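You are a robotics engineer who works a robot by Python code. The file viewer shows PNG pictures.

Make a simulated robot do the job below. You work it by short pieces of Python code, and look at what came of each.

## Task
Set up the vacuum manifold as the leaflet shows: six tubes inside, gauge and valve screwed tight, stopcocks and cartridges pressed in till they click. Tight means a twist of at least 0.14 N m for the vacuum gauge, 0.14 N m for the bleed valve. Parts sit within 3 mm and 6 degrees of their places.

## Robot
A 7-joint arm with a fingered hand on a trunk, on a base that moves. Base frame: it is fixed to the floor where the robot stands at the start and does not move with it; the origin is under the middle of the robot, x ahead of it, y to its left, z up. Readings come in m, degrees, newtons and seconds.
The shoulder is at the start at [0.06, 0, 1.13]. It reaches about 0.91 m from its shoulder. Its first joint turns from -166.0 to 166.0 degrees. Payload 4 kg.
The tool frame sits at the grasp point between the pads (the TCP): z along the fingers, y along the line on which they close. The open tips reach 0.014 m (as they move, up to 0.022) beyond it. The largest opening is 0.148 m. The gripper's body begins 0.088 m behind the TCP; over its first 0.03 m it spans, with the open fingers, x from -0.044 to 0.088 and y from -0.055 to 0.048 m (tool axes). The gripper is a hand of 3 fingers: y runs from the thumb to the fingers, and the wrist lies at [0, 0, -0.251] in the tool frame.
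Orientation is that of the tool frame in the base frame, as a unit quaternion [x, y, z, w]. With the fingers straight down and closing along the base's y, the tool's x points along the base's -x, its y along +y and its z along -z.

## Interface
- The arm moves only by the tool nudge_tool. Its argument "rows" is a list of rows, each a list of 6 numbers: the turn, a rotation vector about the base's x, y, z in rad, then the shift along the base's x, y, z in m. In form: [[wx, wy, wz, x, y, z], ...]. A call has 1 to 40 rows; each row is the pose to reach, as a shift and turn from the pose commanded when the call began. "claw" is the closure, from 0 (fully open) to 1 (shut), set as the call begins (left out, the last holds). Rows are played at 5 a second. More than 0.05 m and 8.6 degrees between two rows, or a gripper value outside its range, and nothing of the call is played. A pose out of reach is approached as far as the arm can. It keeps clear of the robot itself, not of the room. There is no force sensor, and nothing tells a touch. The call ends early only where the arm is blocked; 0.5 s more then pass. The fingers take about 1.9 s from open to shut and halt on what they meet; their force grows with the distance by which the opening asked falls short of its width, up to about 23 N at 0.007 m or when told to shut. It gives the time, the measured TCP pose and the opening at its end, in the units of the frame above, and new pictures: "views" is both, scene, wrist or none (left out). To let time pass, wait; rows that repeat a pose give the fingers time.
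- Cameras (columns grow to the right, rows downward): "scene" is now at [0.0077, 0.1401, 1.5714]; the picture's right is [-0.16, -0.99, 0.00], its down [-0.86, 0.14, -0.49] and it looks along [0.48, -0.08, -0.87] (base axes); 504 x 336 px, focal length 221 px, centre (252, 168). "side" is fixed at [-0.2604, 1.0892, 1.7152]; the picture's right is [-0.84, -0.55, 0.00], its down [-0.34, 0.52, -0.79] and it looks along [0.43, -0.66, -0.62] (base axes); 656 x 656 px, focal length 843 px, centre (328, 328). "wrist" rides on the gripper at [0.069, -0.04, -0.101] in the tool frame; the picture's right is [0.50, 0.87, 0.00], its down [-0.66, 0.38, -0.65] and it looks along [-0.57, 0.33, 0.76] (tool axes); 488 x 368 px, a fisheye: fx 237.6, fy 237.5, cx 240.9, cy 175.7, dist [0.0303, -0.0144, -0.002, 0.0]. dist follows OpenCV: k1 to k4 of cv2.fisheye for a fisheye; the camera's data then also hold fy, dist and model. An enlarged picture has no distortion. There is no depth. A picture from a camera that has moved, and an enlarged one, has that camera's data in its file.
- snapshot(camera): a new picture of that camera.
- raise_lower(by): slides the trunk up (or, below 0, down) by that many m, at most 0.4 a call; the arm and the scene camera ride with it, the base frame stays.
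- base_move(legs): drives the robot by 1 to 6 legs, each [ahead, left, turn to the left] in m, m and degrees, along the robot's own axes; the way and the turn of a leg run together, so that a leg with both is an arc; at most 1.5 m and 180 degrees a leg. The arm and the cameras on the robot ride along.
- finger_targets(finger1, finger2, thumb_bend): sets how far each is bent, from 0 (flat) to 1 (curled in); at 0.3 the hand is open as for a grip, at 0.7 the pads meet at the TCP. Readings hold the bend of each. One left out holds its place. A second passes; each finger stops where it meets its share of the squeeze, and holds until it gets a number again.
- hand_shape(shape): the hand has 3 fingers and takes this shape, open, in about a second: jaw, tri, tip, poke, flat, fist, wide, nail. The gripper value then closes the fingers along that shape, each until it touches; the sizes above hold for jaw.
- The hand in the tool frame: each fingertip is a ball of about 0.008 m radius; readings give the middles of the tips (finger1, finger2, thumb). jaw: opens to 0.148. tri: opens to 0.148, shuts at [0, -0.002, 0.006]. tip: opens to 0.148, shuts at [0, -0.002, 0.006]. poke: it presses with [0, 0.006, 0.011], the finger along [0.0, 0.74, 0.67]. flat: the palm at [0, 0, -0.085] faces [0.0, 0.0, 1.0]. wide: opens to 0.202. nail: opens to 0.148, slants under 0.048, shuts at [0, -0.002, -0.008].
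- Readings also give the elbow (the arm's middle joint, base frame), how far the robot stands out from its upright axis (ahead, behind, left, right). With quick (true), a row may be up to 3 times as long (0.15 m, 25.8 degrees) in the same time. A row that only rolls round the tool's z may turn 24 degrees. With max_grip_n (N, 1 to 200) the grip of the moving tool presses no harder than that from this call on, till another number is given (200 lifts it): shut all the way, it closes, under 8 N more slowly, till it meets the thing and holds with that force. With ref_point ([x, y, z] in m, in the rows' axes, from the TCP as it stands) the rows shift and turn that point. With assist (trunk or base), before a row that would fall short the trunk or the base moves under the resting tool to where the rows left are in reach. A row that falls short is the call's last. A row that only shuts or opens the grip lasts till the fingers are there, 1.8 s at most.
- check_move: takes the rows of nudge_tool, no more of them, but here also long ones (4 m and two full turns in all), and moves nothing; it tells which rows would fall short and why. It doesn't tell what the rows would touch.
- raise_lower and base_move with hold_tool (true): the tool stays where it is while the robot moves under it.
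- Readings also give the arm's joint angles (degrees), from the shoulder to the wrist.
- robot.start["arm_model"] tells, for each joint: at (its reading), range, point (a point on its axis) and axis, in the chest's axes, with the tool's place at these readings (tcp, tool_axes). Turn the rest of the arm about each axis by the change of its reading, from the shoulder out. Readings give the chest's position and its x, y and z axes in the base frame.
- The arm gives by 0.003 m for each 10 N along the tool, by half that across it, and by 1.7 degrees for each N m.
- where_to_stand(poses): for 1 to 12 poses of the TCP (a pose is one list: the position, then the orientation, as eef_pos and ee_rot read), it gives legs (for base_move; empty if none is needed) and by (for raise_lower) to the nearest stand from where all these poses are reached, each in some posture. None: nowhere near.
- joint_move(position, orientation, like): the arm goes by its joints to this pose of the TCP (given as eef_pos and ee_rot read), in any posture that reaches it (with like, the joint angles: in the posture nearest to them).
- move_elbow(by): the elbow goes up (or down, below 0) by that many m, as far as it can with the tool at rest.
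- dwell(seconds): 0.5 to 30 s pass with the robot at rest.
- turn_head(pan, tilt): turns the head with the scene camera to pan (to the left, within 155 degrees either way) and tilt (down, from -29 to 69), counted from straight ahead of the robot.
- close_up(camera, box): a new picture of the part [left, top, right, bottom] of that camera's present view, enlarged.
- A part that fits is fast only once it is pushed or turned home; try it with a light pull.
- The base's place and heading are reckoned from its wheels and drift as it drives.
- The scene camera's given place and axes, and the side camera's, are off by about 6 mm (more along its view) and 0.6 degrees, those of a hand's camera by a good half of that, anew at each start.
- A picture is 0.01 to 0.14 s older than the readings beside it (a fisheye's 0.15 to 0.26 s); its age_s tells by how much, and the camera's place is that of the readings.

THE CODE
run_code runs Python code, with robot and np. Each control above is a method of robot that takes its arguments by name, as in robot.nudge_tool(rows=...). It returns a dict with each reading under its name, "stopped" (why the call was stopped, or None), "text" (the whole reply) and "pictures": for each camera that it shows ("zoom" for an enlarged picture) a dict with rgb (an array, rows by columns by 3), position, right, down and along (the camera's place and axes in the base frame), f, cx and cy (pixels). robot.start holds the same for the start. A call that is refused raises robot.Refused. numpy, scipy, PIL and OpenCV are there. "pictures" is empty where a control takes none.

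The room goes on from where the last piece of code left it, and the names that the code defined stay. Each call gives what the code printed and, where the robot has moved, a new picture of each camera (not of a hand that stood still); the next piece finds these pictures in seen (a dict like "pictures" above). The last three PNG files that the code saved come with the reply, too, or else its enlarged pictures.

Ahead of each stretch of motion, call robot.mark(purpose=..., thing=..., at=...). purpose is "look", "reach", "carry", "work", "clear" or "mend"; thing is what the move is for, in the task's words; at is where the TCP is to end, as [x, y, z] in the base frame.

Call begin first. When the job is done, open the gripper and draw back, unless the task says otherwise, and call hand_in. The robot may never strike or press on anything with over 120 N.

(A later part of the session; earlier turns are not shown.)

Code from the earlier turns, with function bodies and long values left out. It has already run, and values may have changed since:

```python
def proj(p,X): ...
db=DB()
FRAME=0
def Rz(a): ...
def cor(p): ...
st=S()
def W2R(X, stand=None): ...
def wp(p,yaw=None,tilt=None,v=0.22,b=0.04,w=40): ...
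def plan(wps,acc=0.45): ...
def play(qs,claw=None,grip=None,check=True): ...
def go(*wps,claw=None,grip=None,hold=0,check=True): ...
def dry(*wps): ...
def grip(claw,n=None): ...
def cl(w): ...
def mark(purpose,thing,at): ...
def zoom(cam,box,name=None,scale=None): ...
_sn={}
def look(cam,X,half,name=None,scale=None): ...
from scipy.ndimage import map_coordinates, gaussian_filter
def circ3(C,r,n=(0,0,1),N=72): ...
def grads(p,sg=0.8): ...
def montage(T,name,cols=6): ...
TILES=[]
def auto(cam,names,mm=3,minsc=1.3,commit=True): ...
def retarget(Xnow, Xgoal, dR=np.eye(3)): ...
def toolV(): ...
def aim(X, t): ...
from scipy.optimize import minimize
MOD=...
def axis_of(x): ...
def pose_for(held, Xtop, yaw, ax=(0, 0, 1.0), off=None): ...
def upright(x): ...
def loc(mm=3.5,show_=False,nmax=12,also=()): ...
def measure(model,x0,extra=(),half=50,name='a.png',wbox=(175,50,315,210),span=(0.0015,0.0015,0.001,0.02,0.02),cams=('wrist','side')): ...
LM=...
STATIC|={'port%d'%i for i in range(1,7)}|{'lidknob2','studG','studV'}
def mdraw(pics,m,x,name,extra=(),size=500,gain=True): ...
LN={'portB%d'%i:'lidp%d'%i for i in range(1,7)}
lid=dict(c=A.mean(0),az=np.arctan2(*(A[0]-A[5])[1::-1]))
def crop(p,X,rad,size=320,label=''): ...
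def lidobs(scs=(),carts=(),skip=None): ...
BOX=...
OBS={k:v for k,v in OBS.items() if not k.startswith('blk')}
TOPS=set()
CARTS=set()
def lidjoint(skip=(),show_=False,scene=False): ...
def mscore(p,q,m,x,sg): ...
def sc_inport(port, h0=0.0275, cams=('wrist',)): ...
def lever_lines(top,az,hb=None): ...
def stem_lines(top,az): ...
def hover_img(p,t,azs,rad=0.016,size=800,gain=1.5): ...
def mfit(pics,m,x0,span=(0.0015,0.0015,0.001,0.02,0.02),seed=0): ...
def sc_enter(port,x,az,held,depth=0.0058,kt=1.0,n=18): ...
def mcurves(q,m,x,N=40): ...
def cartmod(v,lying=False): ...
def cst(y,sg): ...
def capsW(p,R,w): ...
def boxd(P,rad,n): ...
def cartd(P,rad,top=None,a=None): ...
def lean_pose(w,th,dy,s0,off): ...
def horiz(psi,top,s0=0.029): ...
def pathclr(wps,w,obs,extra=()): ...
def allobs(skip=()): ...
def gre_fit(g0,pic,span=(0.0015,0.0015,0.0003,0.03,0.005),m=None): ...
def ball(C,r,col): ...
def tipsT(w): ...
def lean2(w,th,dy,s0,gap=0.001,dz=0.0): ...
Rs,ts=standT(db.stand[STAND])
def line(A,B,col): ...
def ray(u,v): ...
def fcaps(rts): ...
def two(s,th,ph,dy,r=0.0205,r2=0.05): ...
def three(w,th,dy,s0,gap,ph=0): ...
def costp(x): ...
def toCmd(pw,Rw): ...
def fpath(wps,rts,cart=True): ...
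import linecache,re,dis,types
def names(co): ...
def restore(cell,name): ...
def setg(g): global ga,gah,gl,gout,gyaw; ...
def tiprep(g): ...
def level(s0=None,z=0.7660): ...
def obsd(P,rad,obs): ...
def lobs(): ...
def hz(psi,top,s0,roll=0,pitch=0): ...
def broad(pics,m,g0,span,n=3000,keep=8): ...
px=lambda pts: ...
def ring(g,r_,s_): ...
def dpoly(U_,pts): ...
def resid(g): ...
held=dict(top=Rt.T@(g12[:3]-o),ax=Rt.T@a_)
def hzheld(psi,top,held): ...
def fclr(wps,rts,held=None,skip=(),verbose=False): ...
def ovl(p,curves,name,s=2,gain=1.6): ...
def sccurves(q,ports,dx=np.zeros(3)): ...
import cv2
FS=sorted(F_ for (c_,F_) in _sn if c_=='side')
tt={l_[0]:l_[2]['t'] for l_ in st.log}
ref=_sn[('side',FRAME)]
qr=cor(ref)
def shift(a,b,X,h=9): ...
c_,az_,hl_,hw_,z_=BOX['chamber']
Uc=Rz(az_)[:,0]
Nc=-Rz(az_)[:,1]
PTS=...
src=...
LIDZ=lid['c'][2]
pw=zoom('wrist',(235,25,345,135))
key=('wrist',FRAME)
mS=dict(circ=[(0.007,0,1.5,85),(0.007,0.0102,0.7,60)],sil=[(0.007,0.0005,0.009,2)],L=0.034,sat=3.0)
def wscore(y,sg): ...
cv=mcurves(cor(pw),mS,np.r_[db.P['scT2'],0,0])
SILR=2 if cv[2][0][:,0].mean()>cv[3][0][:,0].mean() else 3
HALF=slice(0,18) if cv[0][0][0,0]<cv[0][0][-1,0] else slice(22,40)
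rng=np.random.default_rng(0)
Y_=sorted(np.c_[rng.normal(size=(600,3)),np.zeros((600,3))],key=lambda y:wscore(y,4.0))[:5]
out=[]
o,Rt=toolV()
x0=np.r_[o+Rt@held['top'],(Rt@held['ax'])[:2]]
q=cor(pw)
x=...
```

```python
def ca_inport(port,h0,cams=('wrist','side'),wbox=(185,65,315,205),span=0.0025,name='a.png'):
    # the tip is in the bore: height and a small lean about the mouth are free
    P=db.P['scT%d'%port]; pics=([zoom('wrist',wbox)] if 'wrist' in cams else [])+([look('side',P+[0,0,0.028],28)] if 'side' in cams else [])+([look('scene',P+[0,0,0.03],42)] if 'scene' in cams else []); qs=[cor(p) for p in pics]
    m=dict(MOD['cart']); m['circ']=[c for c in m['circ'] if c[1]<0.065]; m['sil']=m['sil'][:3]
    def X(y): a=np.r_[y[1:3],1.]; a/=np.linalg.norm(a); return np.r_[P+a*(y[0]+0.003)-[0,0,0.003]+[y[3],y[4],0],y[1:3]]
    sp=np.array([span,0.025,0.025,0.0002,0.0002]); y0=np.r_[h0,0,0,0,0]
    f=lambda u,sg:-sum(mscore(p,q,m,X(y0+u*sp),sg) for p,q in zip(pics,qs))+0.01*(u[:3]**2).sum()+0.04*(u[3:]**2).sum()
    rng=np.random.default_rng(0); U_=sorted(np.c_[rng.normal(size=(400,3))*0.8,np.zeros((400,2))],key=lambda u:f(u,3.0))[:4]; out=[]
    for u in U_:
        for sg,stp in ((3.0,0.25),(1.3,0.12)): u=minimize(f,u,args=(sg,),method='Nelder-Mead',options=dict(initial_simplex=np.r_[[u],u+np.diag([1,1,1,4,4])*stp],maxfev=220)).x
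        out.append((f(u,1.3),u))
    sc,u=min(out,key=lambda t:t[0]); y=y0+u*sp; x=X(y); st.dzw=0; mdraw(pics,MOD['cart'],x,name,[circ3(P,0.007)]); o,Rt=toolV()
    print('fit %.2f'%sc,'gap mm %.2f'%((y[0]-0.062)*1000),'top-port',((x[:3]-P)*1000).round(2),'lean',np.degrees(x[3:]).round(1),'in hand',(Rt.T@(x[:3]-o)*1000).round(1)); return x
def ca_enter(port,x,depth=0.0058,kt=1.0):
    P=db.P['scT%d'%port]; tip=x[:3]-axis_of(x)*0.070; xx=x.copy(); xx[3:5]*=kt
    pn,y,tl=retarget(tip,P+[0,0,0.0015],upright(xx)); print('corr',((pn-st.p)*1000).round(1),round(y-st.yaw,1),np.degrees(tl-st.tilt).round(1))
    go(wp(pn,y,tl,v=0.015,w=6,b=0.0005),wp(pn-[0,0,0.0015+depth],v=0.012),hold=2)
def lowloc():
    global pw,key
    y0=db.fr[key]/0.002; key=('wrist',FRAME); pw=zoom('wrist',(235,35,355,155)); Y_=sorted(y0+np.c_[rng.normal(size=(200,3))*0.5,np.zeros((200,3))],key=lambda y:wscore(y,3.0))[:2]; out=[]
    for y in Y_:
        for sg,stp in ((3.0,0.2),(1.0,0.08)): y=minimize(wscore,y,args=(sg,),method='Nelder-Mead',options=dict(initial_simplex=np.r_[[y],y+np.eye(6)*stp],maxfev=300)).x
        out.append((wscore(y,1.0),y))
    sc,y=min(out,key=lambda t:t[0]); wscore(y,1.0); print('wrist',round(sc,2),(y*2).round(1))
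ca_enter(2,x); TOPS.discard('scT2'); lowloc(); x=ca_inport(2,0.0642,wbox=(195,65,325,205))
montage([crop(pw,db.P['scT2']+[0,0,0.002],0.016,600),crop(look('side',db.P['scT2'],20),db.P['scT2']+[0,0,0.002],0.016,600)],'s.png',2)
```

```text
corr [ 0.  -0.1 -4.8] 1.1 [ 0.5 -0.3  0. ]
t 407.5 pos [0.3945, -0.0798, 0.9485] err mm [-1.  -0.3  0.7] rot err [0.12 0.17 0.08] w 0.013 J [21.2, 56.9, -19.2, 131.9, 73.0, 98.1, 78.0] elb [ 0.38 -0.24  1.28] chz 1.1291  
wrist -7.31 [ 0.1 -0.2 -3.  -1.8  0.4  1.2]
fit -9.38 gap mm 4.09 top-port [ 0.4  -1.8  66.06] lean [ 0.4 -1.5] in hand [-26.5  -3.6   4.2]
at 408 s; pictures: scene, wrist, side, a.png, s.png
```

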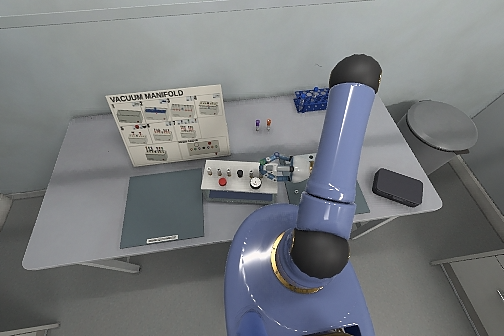

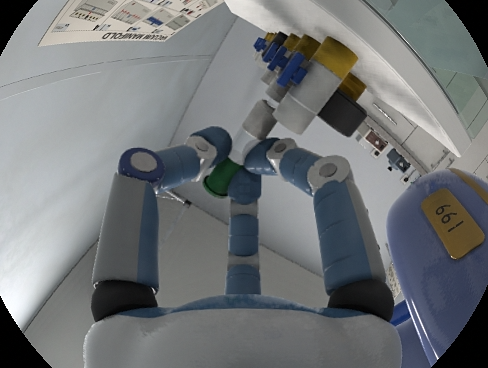

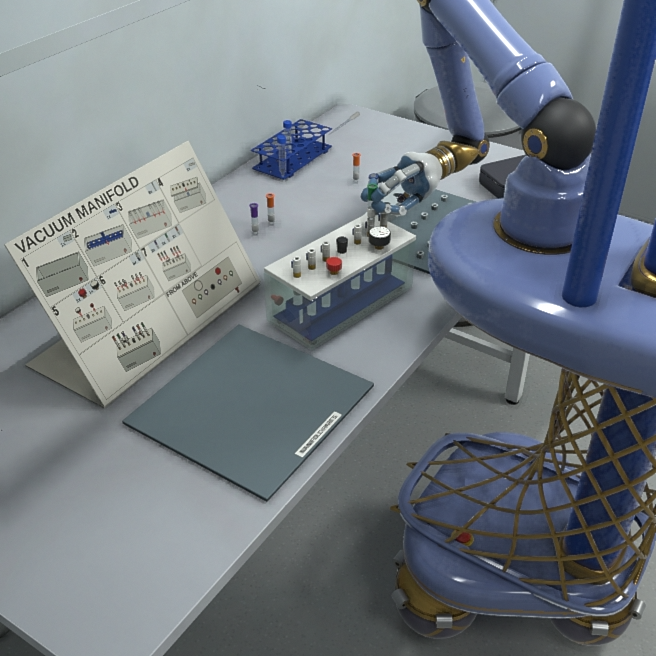

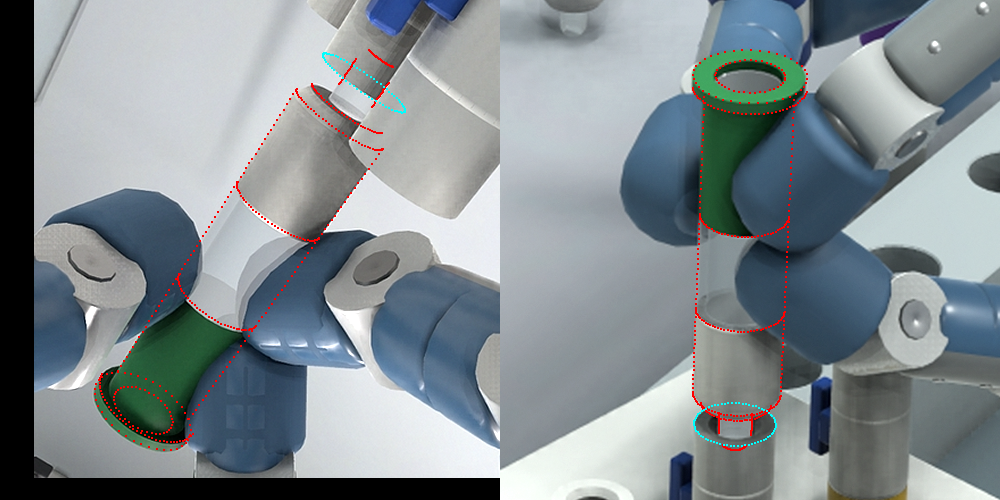

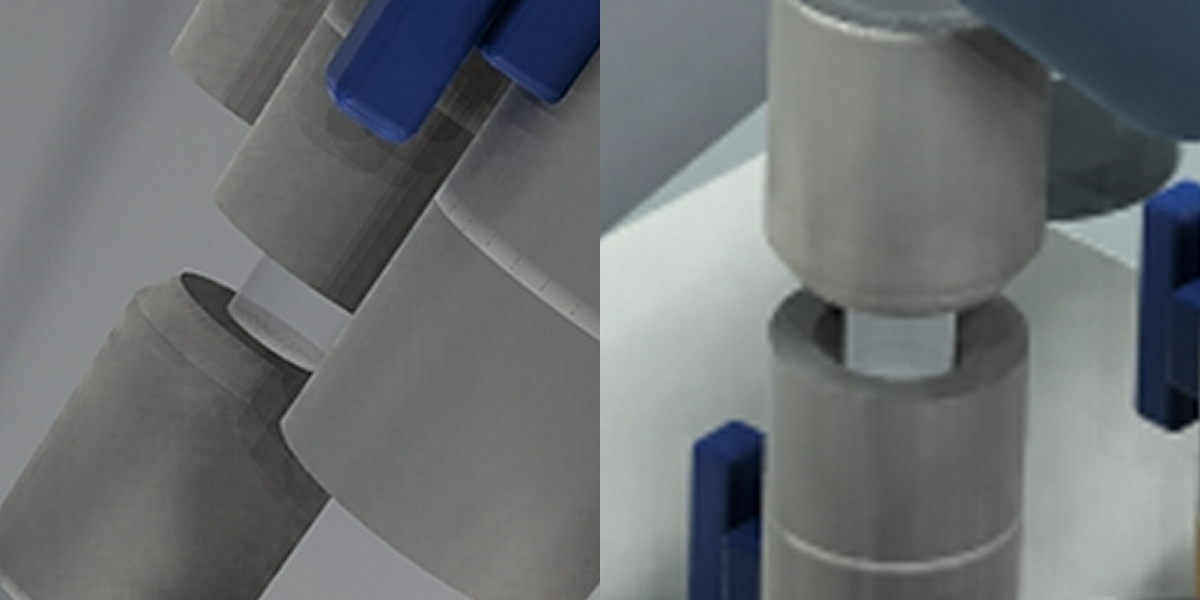

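```python
def gapview(port,lab):
    P=db.P['scT%d'%port]; return [crop(zoom('wrist',(235,45,345,155)),P+[0,0,0.002],0.016,480,lab),crop(look('side',P,20),P+[0,0,0.002],0.016,480,lab)]
P=db.P['scT2']; d_=x[:3]-P; short=d_[2]-0.062
pn,y_,tl=retarget(x[:3],P+[0.2*d_[0],0.2*d_[1],0.062],upright(np.r_[x[:3],x[3:]*0.6])); print((pn-st.p)*1000); mark('work','green cartridge',pn)
go(wp(pn+[0,0,short*0.7],y_,tl,v=0.008,w=8,b=0.0003),wp(pn-[0,0,0.0045],v=0.009),hold=1,claw=1.0,grip=12); print(st.r['fingertips'])
lowloc(); x=ca_inport(2,0.063,wbox=(195,65,325,205)); montage(gapview(2,'pressed'),'s.png',2)
```

```text
[-0.2167  1.0644 -4.0177]
t 409.1 pos [0.3949, -0.0767, 0.9425] err mm [-0.4  1.7  3.2] rot err [ 0.66 -0.4  -0.12] w 0.0136 J [21.3, 57.9, -18.7, 131.5, 73.4, 97.6, 76.6] elb [ 0.38 -0.25  1.28] chz 1.1292  
[[0.0031, 0.0064, 0.0026], [-0.0078, 0.006, 0.0029], [-0.001, -0.015, 0.006]]
wrist -7.56 [-0.1  0.3 -3.3 -1.9  1.5  0.9]
fit -9.21 gap mm -0.53 top-port [-0.1  -0.57 61.47] lean [-0.  -0.5] in hand [-27.6  -3.9   4. ]
at 409 s; pictures: scene, wrist, side, a.png, s.png
```

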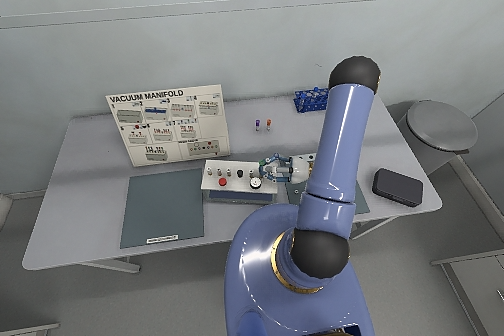

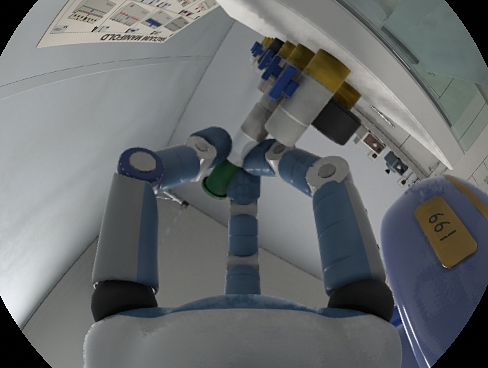

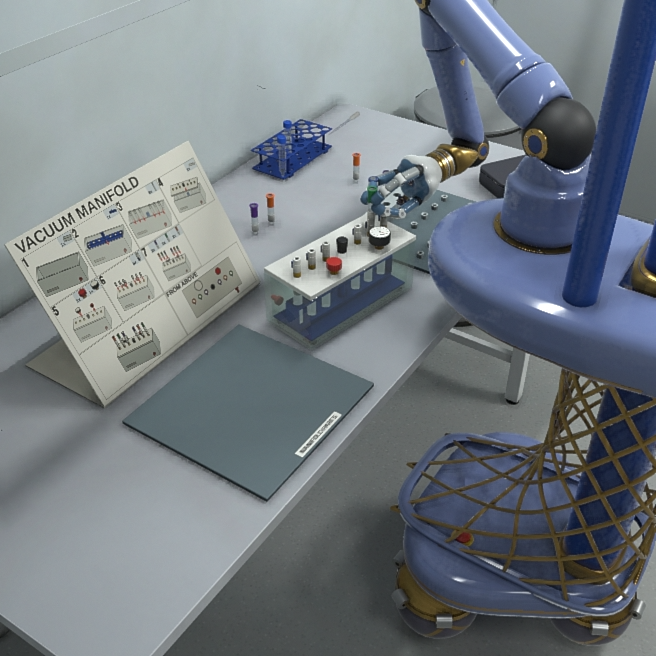

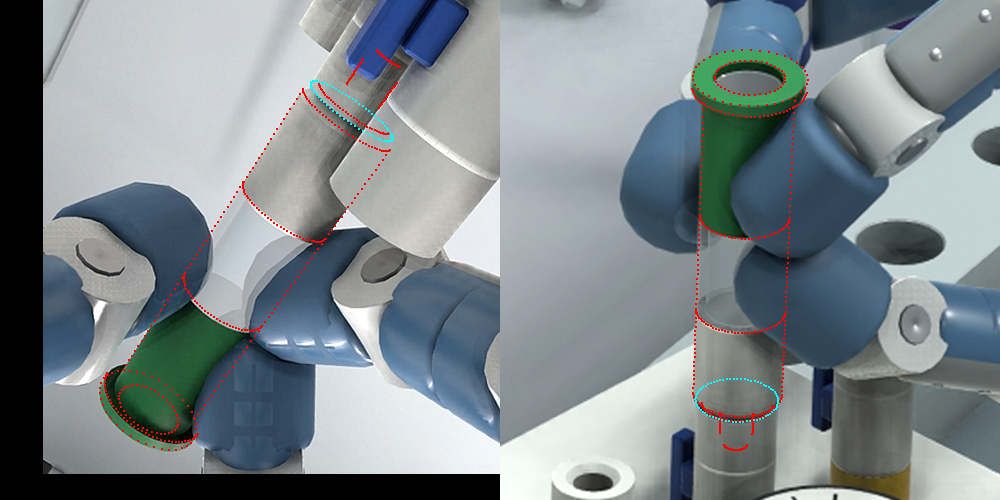

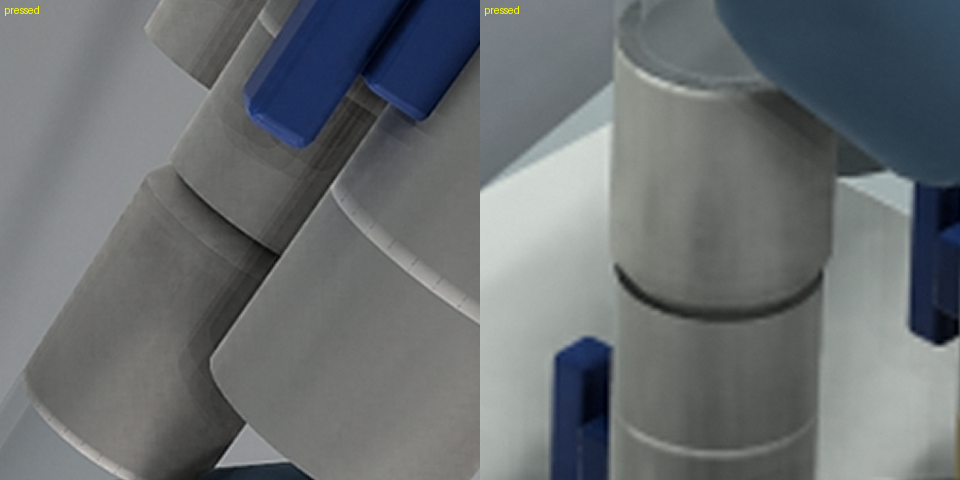

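```python
go(wp(st.p+[0,0,0.0058],v=0.012),hold=2,claw=1.0,grip=1.5); print(st.r['fingertips'])
lidjoint(wrist=False,scene=True); lowloc(); x=ca_inport(2,0.0625,wbox=(195,65,325,205)); montage(gapview(2,'pulled'),'s.png',2)
```

```text
t 410.5 pos [0.3958, -0.0779, 0.9442] err mm [ 0.5  0.5 -0.9] rot err [0.37 0.   0.09] w 0.0135 J [21.2, 57.1, -19.0, 132.0, 73.3, 97.4, 77.2] elb [ 0.38 -0.24  1.28] chz 1.1291  
[[0.0066, 0.0073, 0.0038], [-0.0099, 0.0069, 0.0039], [-0.0004, -0.0178, 0.0061]]
drop ('scene', 'blk1')
lid [0.4174 0.0017 0.8811] az -102.51 dz mm 0.07 tilt [-0.  0.] | wrist [0. 0. 0.] [0. 0. 0.] | siK:1.1 siscT3:0.6 siscT4:0.4 siscT5:0.1 siscT6:0.0 scK:1.1 scscT1:0.7 scscT3:0.3 scscT4:0.4 scscT5:0.4 scscT6:0.1 scblk2:0.7 scblk3:0.5 sckb1:0.6
wrist -7.61 [ 0.9  0.6 -1.1 -0.5 -0.1 -0.1]
fit -9.45 gap mm -0.44 top-port [ 0.28  0.58 61.56] lean [0.3 0.4] in hand [-25.1  -4.    4.5]
at 411 s; pictures: scene, wrist, side, a.png, s.png
```

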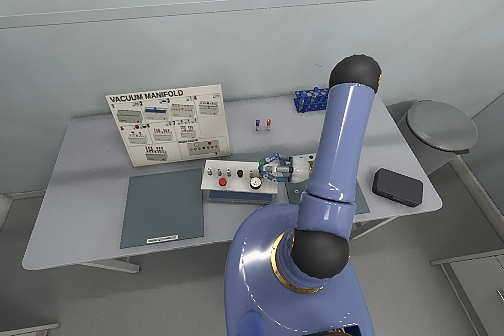

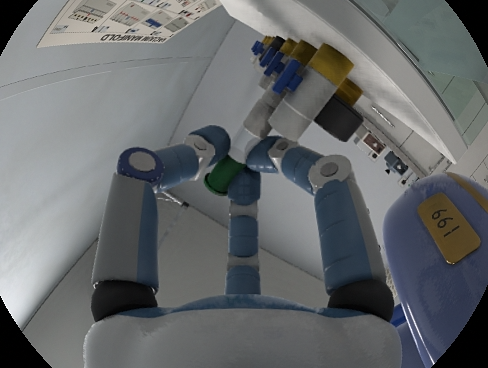

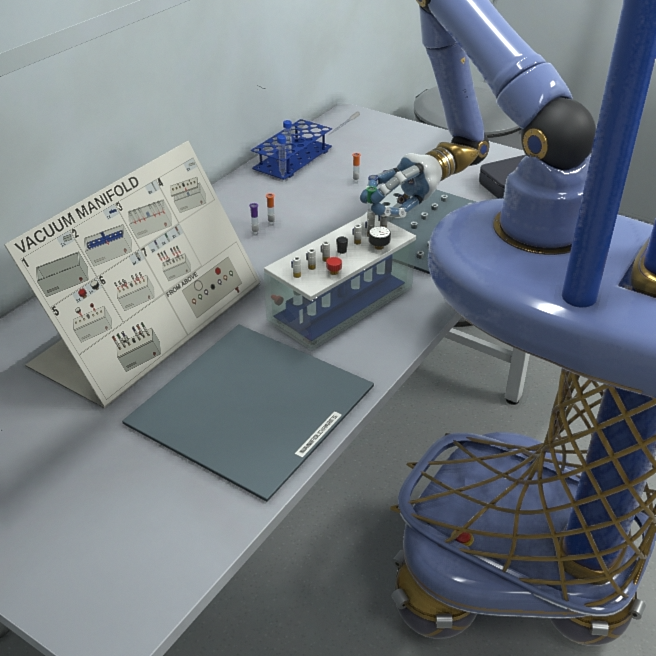

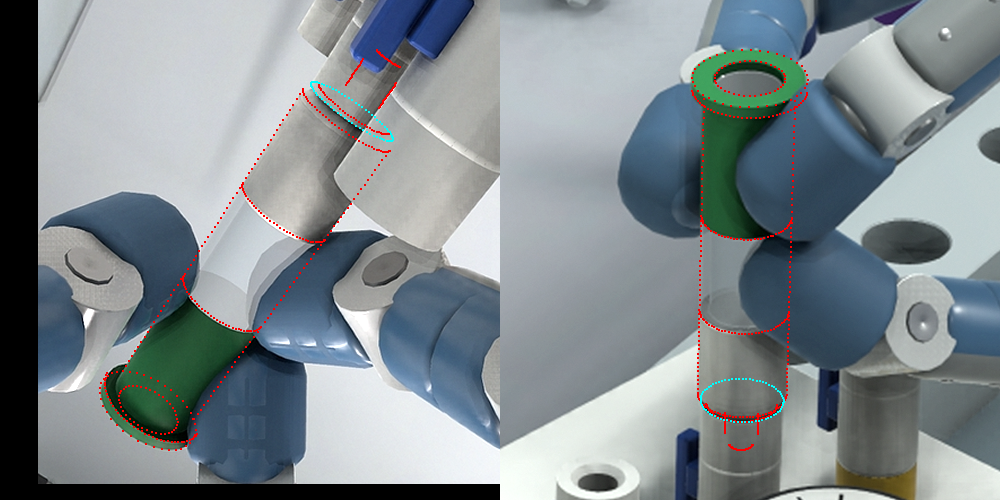

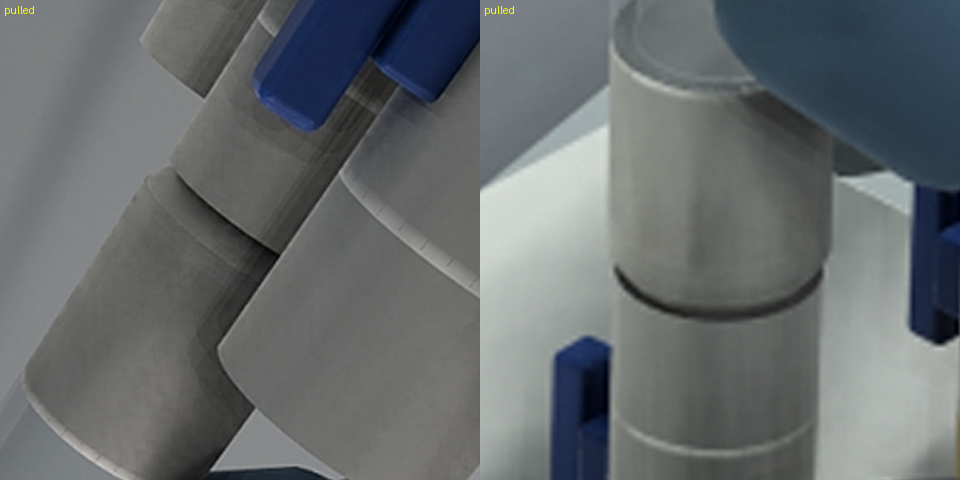

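```python
CARTS.add(2); del BOX['lid']; BOX['chamber']=BOX['chamber'][:4]+(0.8712,)
def lobs():
    O=lidobs(range(1,7),CARTS); Nn=-Rz(BOX['chamber'][1])[:,1]; O['gauge']=(np.r_[db.P['stud_G'][:2],0.903],0.02); O['valve']=(np.r_[db.P['stud_V'][:2],0.895],0.014)
    for i in range(1,7): O['h%d'%i]=(db.P['portB%d'%i]+Nn*0.011+[0,0,0.02],0.004)
    return O
print({n_:db.P[n_] for n_ in ('ora1','ora2','pur1','pur2','gre1')})
Yt,Zt=st.R[:,1],st.R[:,2]; pA=st.p+Yt*0.0035-[0,0,0.004]; X_=W2R(db.P['ora2'])
W_=[wp(pA,v=0.01,b=0.0005),wp(pA-Zt*0.028+[0,0,0.002],v=0.06,b=0.008),wp(pA-Zt*0.06+[0.01,0,0.03],v=0.15,b=0.03),wp([0.55,-0.29,0.96],-265,st.tilt*0.35,b=0.08),wp(X_+[0,0,0.075],-252.5,[0,0,0],b=0.03),wp(X_+[0,0,0.026],v=0.1)]
fclr(W_,[0.0242]*3,skip=('c2',)); dry(*W_)
```

```text
{'ora1': array([ 0.7012, -0.163 ,  0.8187]), 'ora2': array([ 0.6458, -0.421 ,  0.8187]), 'pur1': array([ 0.7058, -0.1121,  0.8187]), 'pur2': array([ 0.5458, -0.386 ,  0.8187]), 'gre1': array([ 0.267 , -0.2215,  0.8266])}
[('p2', 6.8, [(0.393), (-0.078), (0.942)]), ('gauge', 7.4, [(0.393), (-0.078), (0.942)]), ('p1', 9.8, [(0.386), (-0.097), (0.945)]), ('chamber', 16.4, [(0.391), (-0.08), (0.941)]), ('ora2', 18.5, [(0.641), (-0.426), (0.845)])]
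21 every row is in reach
fingertips at the last pose, as now bent (base frame): [[0.636, -0.433, 0.841], [0.631, -0.418, 0.841], [0.657, -0.42, 0.839]]
at 411 s; pictures: scene, wrist, side
```

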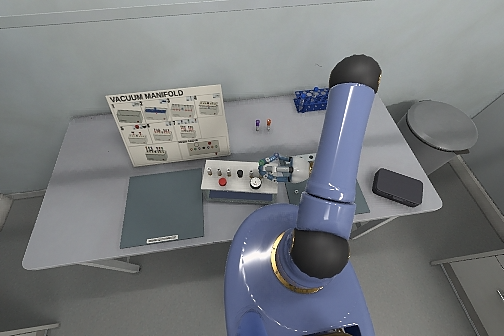

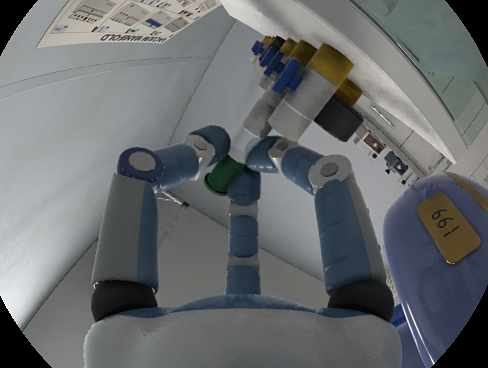

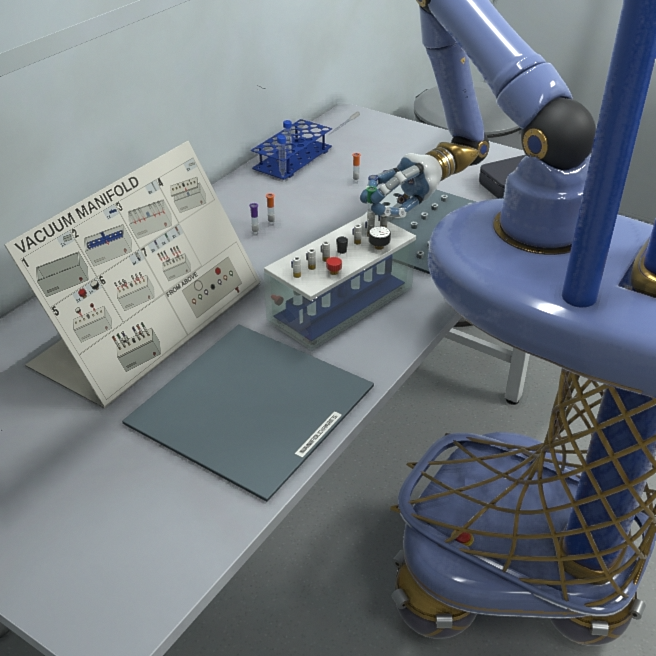

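```python
ZT=0.7487
mark('clear','green cartridge',pA-Zt*0.06+[0.01,0,0.03]); go(wp(pA,v=0.006),claw=cl(0.032),grip=5,hold=1); print(st.r['fingertips'])
assert st.r['width']>0.028
qs=plan(W_[1:]); k_=5
play(qs[:k_],grip=200) if False else None
mark('reach','orange cartridge',X_-[0,0,0.003]); go(*W_[1:],grip=200,hold=2)
def ca_see(n,cams=('wrist','side')):
    STATIC.discard(n); loc(); x,h=measure('cart',np.r_[db.P[n],0,0],half=28,wbox=(185,40,305,180),span=(0.0015,0.0015,0.0005,0.004,0.004),cams=cams); print('moved',((x[:3]-db.P[n])*1000).round(1)); return x
x=ca_see('ora2')
```

```text
t 412.0 pos [0.3914, -0.0781, 0.9424] err mm [-0.5 -0.7  1.4] rot err [0.37 0.   0.09] w 0.0333 J [21.4, 57.8, -18.9, 132.3, 73.1, 97.2, 76.2] elb [ 0.38 -0.25  1.28] chz 1.1291  
[[0.0196, 0.0123, 0.0057], [-0.0199, 0.0126, 0.0057], [-0.0001, -0.0237, 0.0053]]
t 416.2 pos [0.6404, -0.4239, 0.8439] err mm [-0.6  2.1 -0.8] rot err [ 0.09 -0.07  0.07] w 0.0326 J [12.1, 71.9, -39.4, 54.9, 42.0, 65.0, 114.8] elb [ 0.41 -0.22  1.21] chz 1.129  
locate [-0.37 -0.03 -1.85] [ 0.01 -0.06  0.01] pur2:0.9 blk5:0.3 blk4:0.1 ka4:0.3 blk1:0.2 ora1:0.3 kb3:0.3 pur1:0.1 kb2:0.2 rejected []
fit -12.66 top [ 0.6455 -0.4208  0.8189] tilt [ 0.11 -0.01] dz wrist -0.5 others -12.66/0.0 -12.66/0.0 -12.65/0.2 -12.65/0.2
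in hand [ 0.8  1.2 26.3] [ 0.  -0.3]
moved [-0.3  0.3  0.2]
at 416 s; pictures: scene, wrist, side, a.png
```

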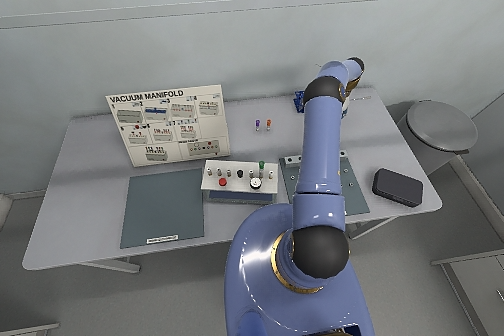

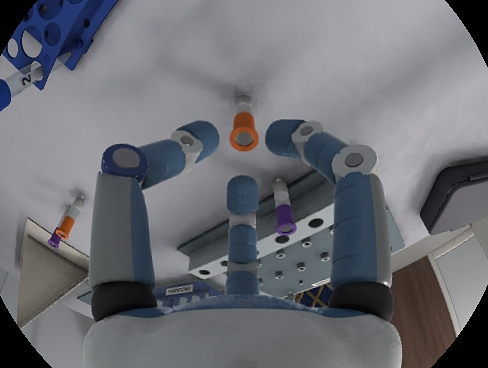

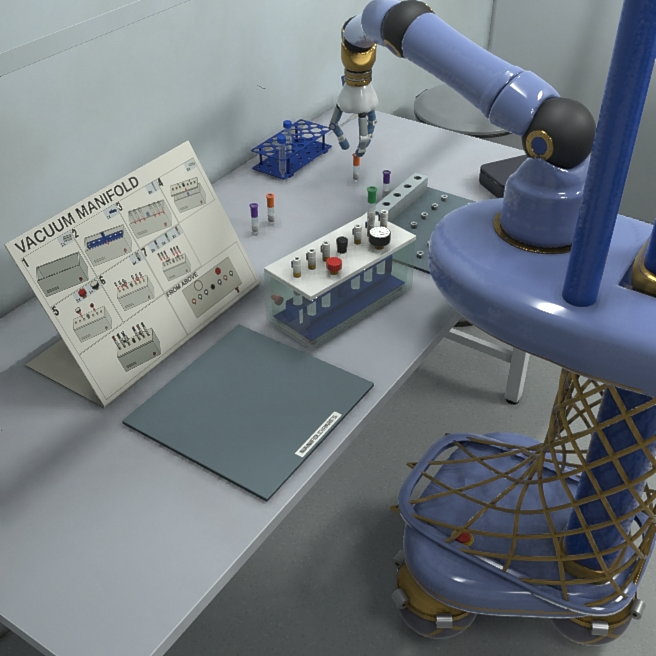

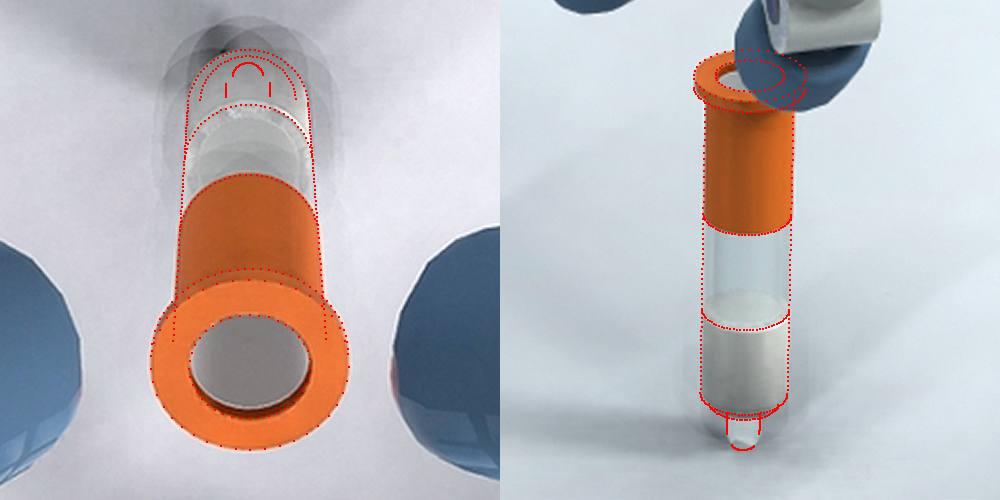

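```python
CB=(190,70,300,200)
def ca_grip(n,x,zt=-0.003,f=8):
    pn=aim(x[:3],[0,0,zt]); print('to',((pn-st.p)*1000).round(1)); assert np.linalg.norm((pn-st.p)[:2])<0.007
    go(wp(pn+[0,0,0.019],v=0.06,b=0.004),wp(pn,v=0.05)); grip(1.0,f); STATIC.discard(n); OBS.pop(n,None); print(st.r['fingertips'])
    loc(); return measure('cart',np.r_[x[:3],0,0],half=28,wbox=CB,span=(0.0015,0.0015,0.0007,0.03,0.03))
x,held=ca_grip('ora2',x)
```

```text
to [ -0.8  -1.  -29.3]
t 417.5 pos [0.6404, -0.4251, 0.8145] err mm [ 0.2  2.  -1. ] rot err [ 0.09 -0.07  0.07] w 0.0326 J [12.1, 75.5, -40.4, 53.7, 44.8, 63.6, 114.0] elb [ 0.42 -0.22  1.19] chz 1.1288  
t 418.9 pos [0.6404, -0.4254, 0.8142] err mm [ 0.2  1.7 -1.3] rot err [ 0.09 -0.07  0.07] w 0.0131 J [12.1, 75.5, -40.4, 53.7, 44.8, 63.5, 114.0] elb [ 0.42 -0.22  1.19] chz 1.1288  
[[0.0109, 0.0054, 0.0053], [-0.0114, 0.0059, 0.005], [-0.0003, -0.0132, 0.0058]]
locate [ 0.45 -0.66 -0.09] [ 0.1  -0.   -0.01] pur2:0.7 blk4:0.1 ka4:0.5 ora1:0.2 kb3:0.2 pur1:0.1 rejected []
fit -10.73 top [ 0.646  -0.4215  0.8195] tilt [ 0.97 -0.08] dz wrist -0.2 others -10.73/0.0 -10.72/0.1 -10.72/0.1 -10.67/0.3
in hand [ 0.6 -0.8 -5.4] [ 0.3 -1.1]
at 419 s; pictures: scene, wrist, side, a.png
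```

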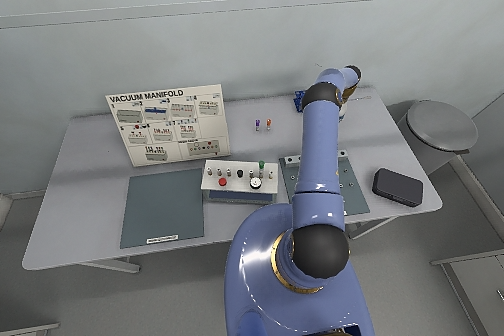

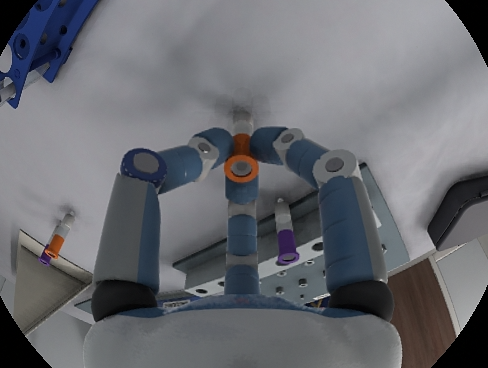

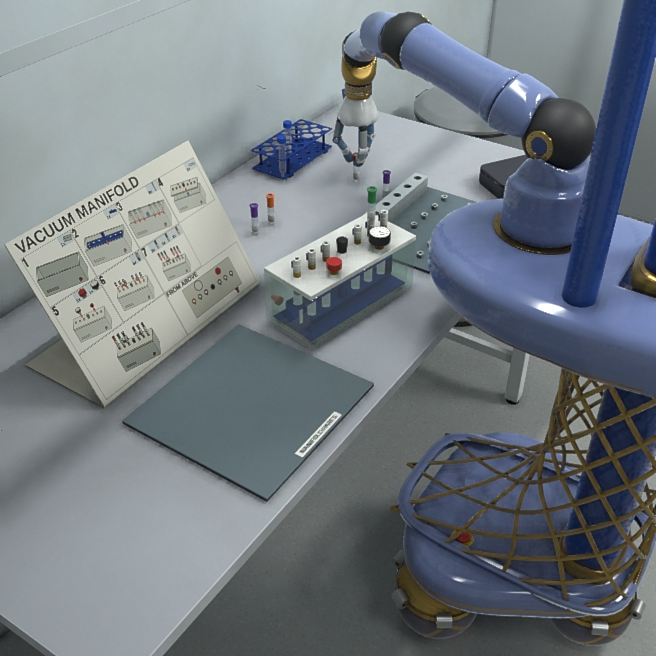

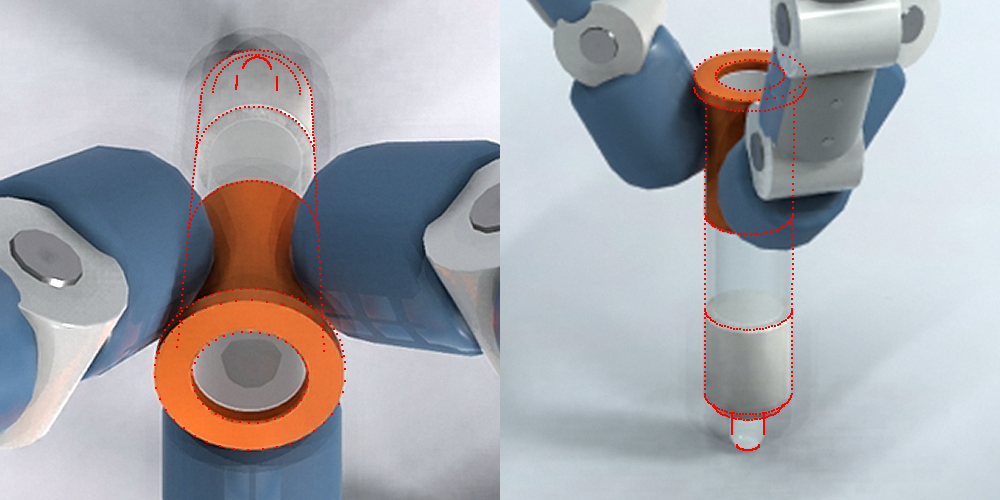

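```python
def ca_to(port,held,yaw,thing,mid,gap=0.007,zs=1.0,run=True):
    P=db.P['scT%d'%port]; pn,y,tl=pose_for(held,P+[0,0,0.070+gap],yaw)
    W_=[*mid,wp([pn[0],pn[1],zs],y,tl,b=0.018),wp(pn,v=0.08)]; fclr(W_,[0.013]*3,held,skip=('p%d'%port,))
    if not run: dry(*W_); return
    mark('carry',thing,pn-[0,0,0.008+gap]); go(*W_,hold=2); return ca_over(port,held)
def ca_over(port,held,cams=('wrist','side')):
    lidjoint(skip=['scT%d'%port]); P=db.P['scT%d'%port]; o,Rt=toolV()
    x,h=measure('cart',np.r_[o+Rt@held['top'],(Rt@held['ax'])[:2]],[circ3(P,0.003),circ3(P,0.007)],half=28,wbox=CB,span=(0.001,0.001,0.001,0.025,0.025),cams=cams)
    print('tip-bore',((x[:3]-axis_of(x)*0.07-P)*1000).round(2)); return x,h
mid=[wp(st.p+[0,0,0.05],v=0.12,b=0.025),wp([0.56,-0.32,0.97],b=0.1)]
ca_to(1,held,-252.5,'orange cartridge',mid,zs=1.01,run=False)
x,held=ca_to(1,held,-252.5,'orange cartridge',mid,zs=1.01)
```

```text
[('table', 7.6, [(0.64), (-0.427), (0.821)]), ('c2', 10.7, [(0.391), (-0.108), (0.979)]), ('h1', 14.5, [(0.391), (-0.108), (0.979)]), ('p2', 26.7, [(0.391), (-0.108), (0.979)]), ('h2', 33.4, [(0.391), (-0.108), (0.979)])]
15 every row is in reach
fingertips at the last pose, as now bent (base frame): [[0.389, -0.119, 0.973], [0.382, -0.098, 0.973], [0.403, -0.103, 0.974]]
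[('table', 7.6, [(0.64), (-0.427), (0.821)]), ('c2', 10.7, [(0.391), (-0.108), (0.979)]), ('h1', 14.5, [(0.391), (-0.108), (0.979)]), ('p2', 26.7, [(0.391), (-0.108), (0.979)]), ('h2', 33.4, [(0.391), (-0.108), (0.979)])]
t 422.4 pos [0.3896, -0.1068, 0.9766] err mm [-1.7  0.8 -2.1] rot err [0.23 0.1  0.07] w 0.0121 J [-69.6, 11.0, -70.2, 138.6, 17.5, 38.0, 147.9] elb [ 0.16 -0.06  1.46] chz 1.1287  
lid [0.4175 0.0016 0.8809] az -102.54 dz mm -0.07 tilt [-0.02  0.03] | wrist [ 0.3 -0.4 -0.2] [ 0.05 -0.    0.04] | wrscT5:0.1 wrscT6:0.1 wrgre1:0.6 wrkb1:0.3 wrkb2:0.3 siK:1.0 siscT3:0.6 siscT4:0.4 siscT5:0.3 siscT6:0.0
fit -11.25 top [ 0.393  -0.1052  0.9826] tilt [-0.81  0.08] dz wrist 0.0 others -11.25/0.0 -11.24/0.1 -11.23/0.1 -11.23/0.1
in hand [ 0.6 -1.4 -5.9] [-0.3 -0.3]
tip-bore [0.38 0.39 5.63]
at 422 s; pictures: scene, wrist, side, a.png
```

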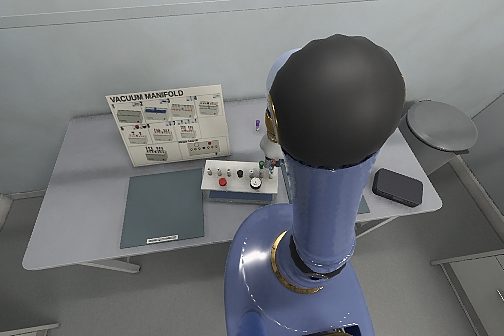

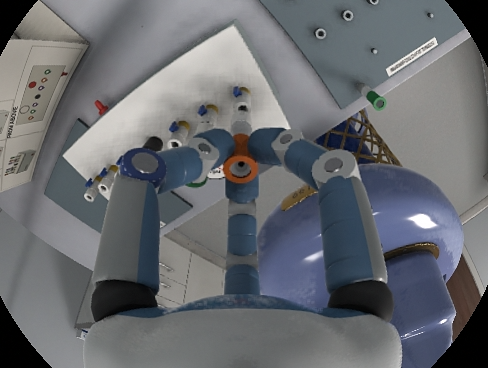

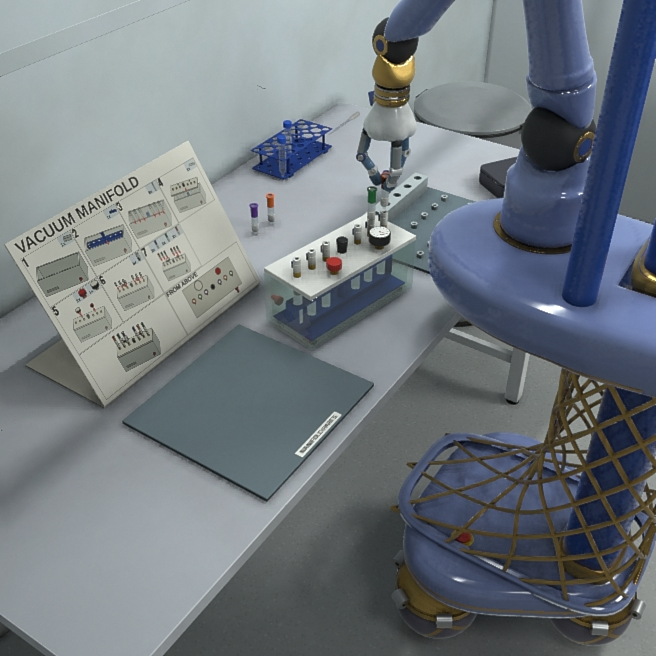

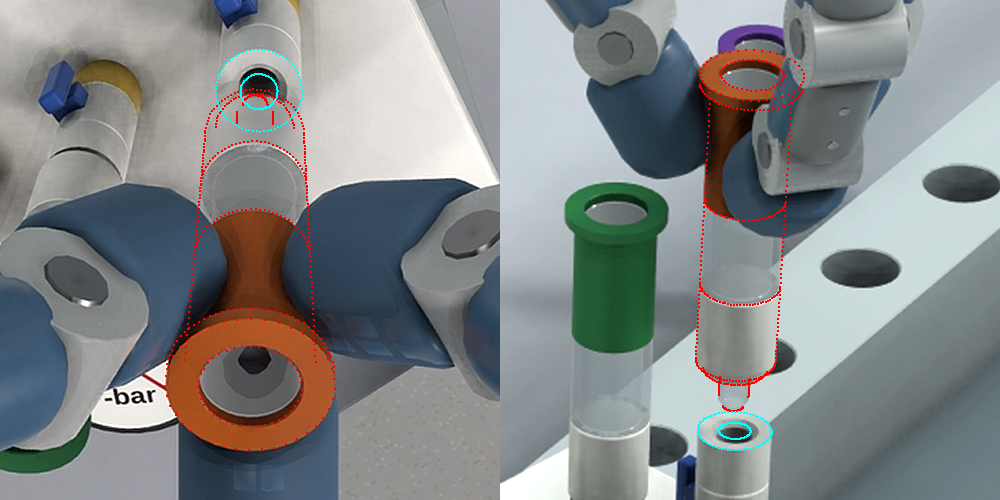

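```python
ca_enter(1,x,depth=0.0062); TOPS.discard('scT1'); lidjoint(); x=ca_inport(1,0.064,wbox=CB)
```

```text
corr [ 0.5 -0.5 -4.1] -0.0 [0.1 0.8 0. ]
t 423.9 pos [0.3914, -0.1076, 0.9677] err mm [-0.4  0.5  0.8] rot err [ 0.25 -0.36  0.23] w 0.0121 J [-65.0, 13.7, -66.4, 138.5, 21.7, 37.4, 143.6] elb [ 0.17 -0.05  1.45] chz 1.1288  
lid [0.4176 0.0014 0.8808] az -102.55 dz mm -0.16 tilt [-0.01  0.03] | wrist [ 0.8 -0.7  0.1] [ 0.02  0.02 -0.01] | wrscT5:0.2 wrscT6:0.2 wrgre1:0.4 wrkb1:0.2 wrkb2:0.2 siK:0.9 siscT3:0.4 siscT4:0.5 siscT5:0.1 siscT6:0.1
fit -11.18 gap mm 5.48 top-port [ 1.49  0.08 67.47] lean [ 1.2 -0. ] in hand [ 0.9 -2.  -7. ]
at 424 s; pictures: scene, wrist, side, a.png
```

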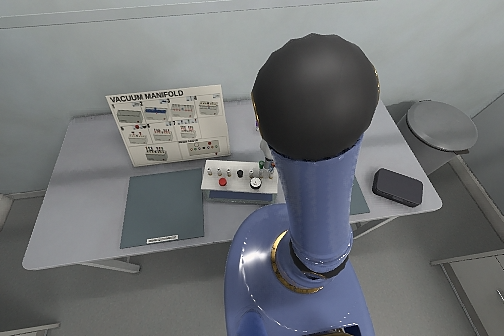

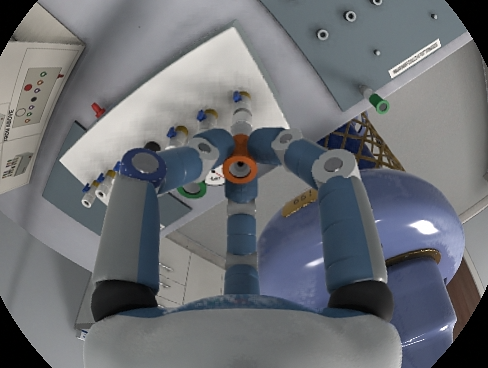

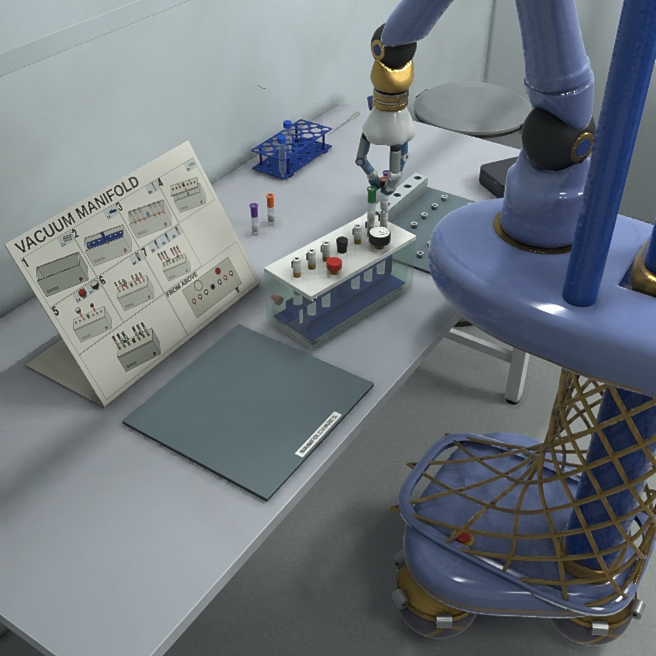

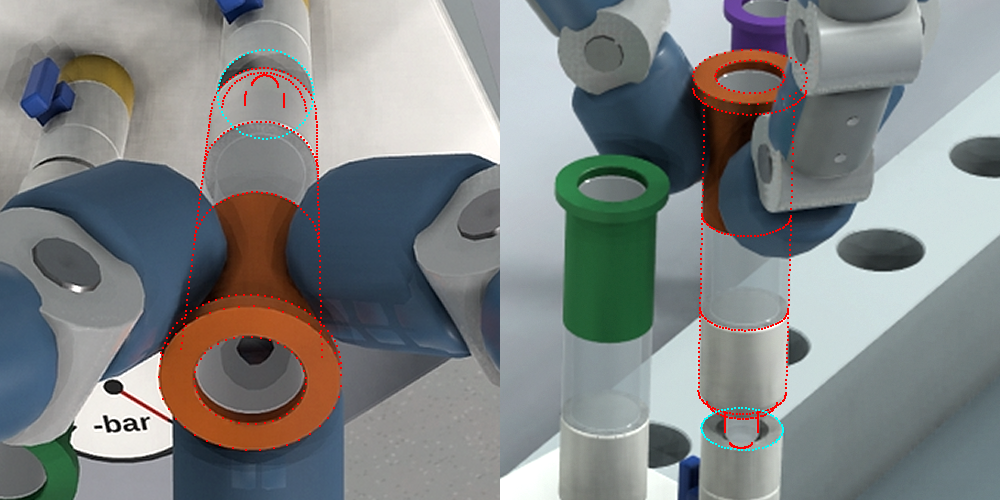

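```python
P=db.P['scT1']; x2,h2=measure('cart',x,[circ3(P,0.003),circ3(P,0.007)],half=28,wbox=CB,span=(0.001,0.001,0.001,0.02,0.02)); print('tip-bore',((x2[:3]-axis_of(x2)*0.07-P)*1000).round(2))
montage([crop(look('side',P,12),P+[0,0,0.002],0.012,600),crop(zoom('wrist',(222,90,262,130)),P+[0,0,0.002],0.012,600)],'s.png',2)
```

```text
fit -11.47 top [ 0.3952 -0.1057  0.9744] tilt [ 1.3  -0.14] dz wrist -0.2 others -11.47/0.0 -11.47/0.0 -11.47/0.0 -11.47/0.0
in hand [ 0.8 -2.  -7.1] [ 0.4 -1.9]
tip-bore [-0.15  0.32 -2.42]
at 424 s; pictures: a.png, s.png
```

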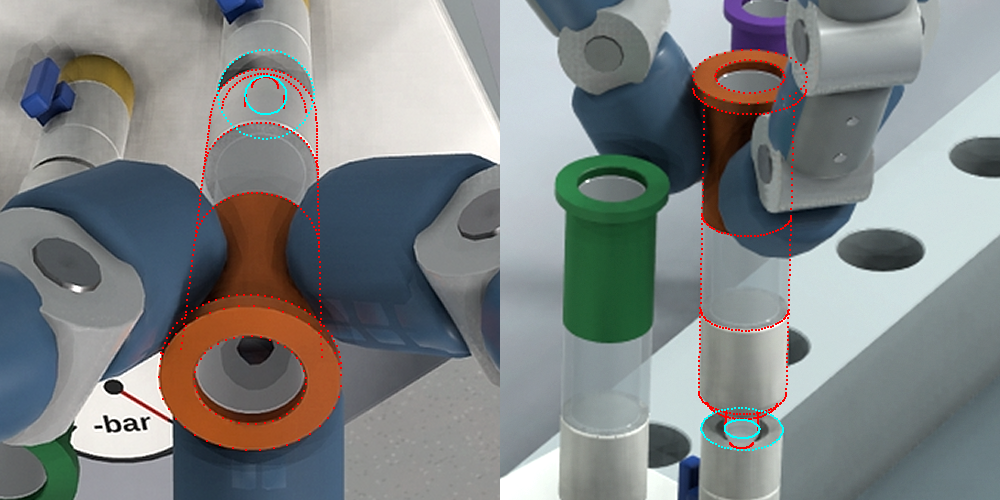

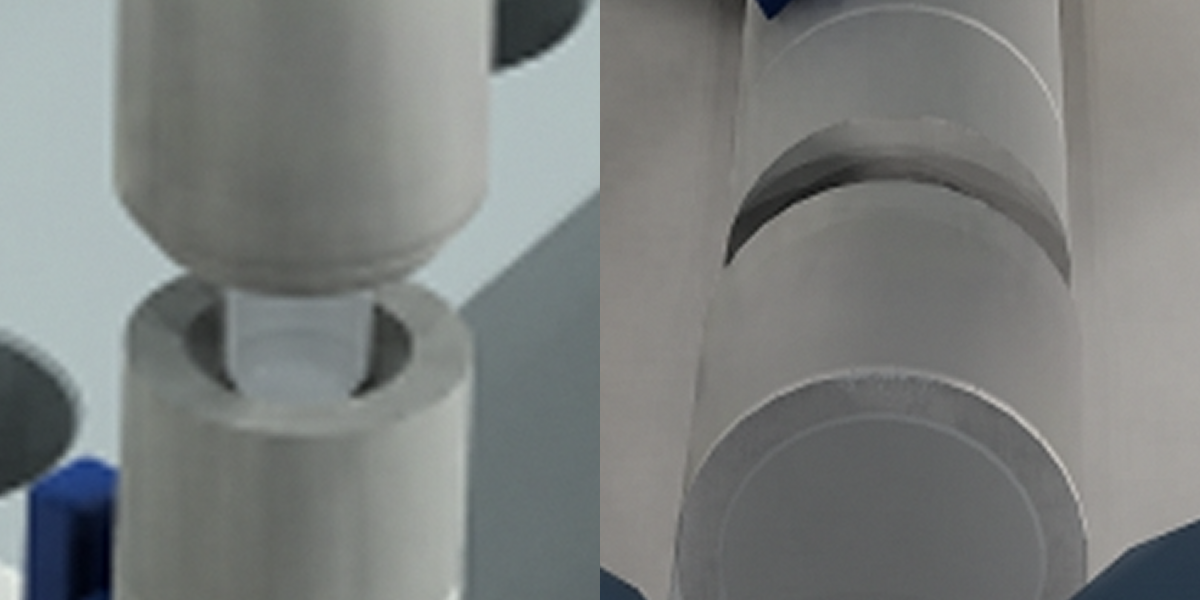

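```python
d_=x2[:3]-P; pn=st.p+Rs.T@np.r_[-d_[:2]*0.9,0]; mark('work','orange cartridge',pn-[0,0,0.0055])
go(wp(pn-[0,0,0.0005],v=0.005,b=0.0003),wp(pn-[0,0,0.0052],v=0.008),hold=1,claw=1.0,grip=15); print(st.r['fingertips'])
lidjoint(); x=ca_inport(1,0.0645,wbox=CB)
```

```text
t 425.2 pos [0.3897, -0.1071, 0.9626] err mm [-0.9  1.1  0.9] rot err [ 0.38 -0.18  0.07] w 0.0125 J [-63.8, 14.5, -65.2, 138.9, 23.1, 36.6, 142.5] elb [ 0.17 -0.05  1.45] chz 1.1287  
[[0.0099, 0.0049, 0.0042], [-0.0109, 0.0051, 0.0052], [-0.0003, -0.013, 0.0052]]
lid [0.4177 0.0012 0.8806] az -102.56 dz mm -0.36 tilt [-0.03  0.03] | wrist [-0.2  0.1 -1.6] [ 0.06 -0.02  0.03] | wrscT5:0.3 wrscT6:0.3 wrgre1:0.9 wrkb1:0.5 wrkb2:0.4 siK:1.1 siscT3:0.5 siscT4:0.2 siscT5:0.1 siscT6:0.1
fit -10.63 gap mm 2.36 top-port [ 0.08  0.93 64.36] lean [0.1 0.6] in hand [ 0.3 -1.5 -7. ]
at 425 s; pictures: scene, wrist, side, a.png
```

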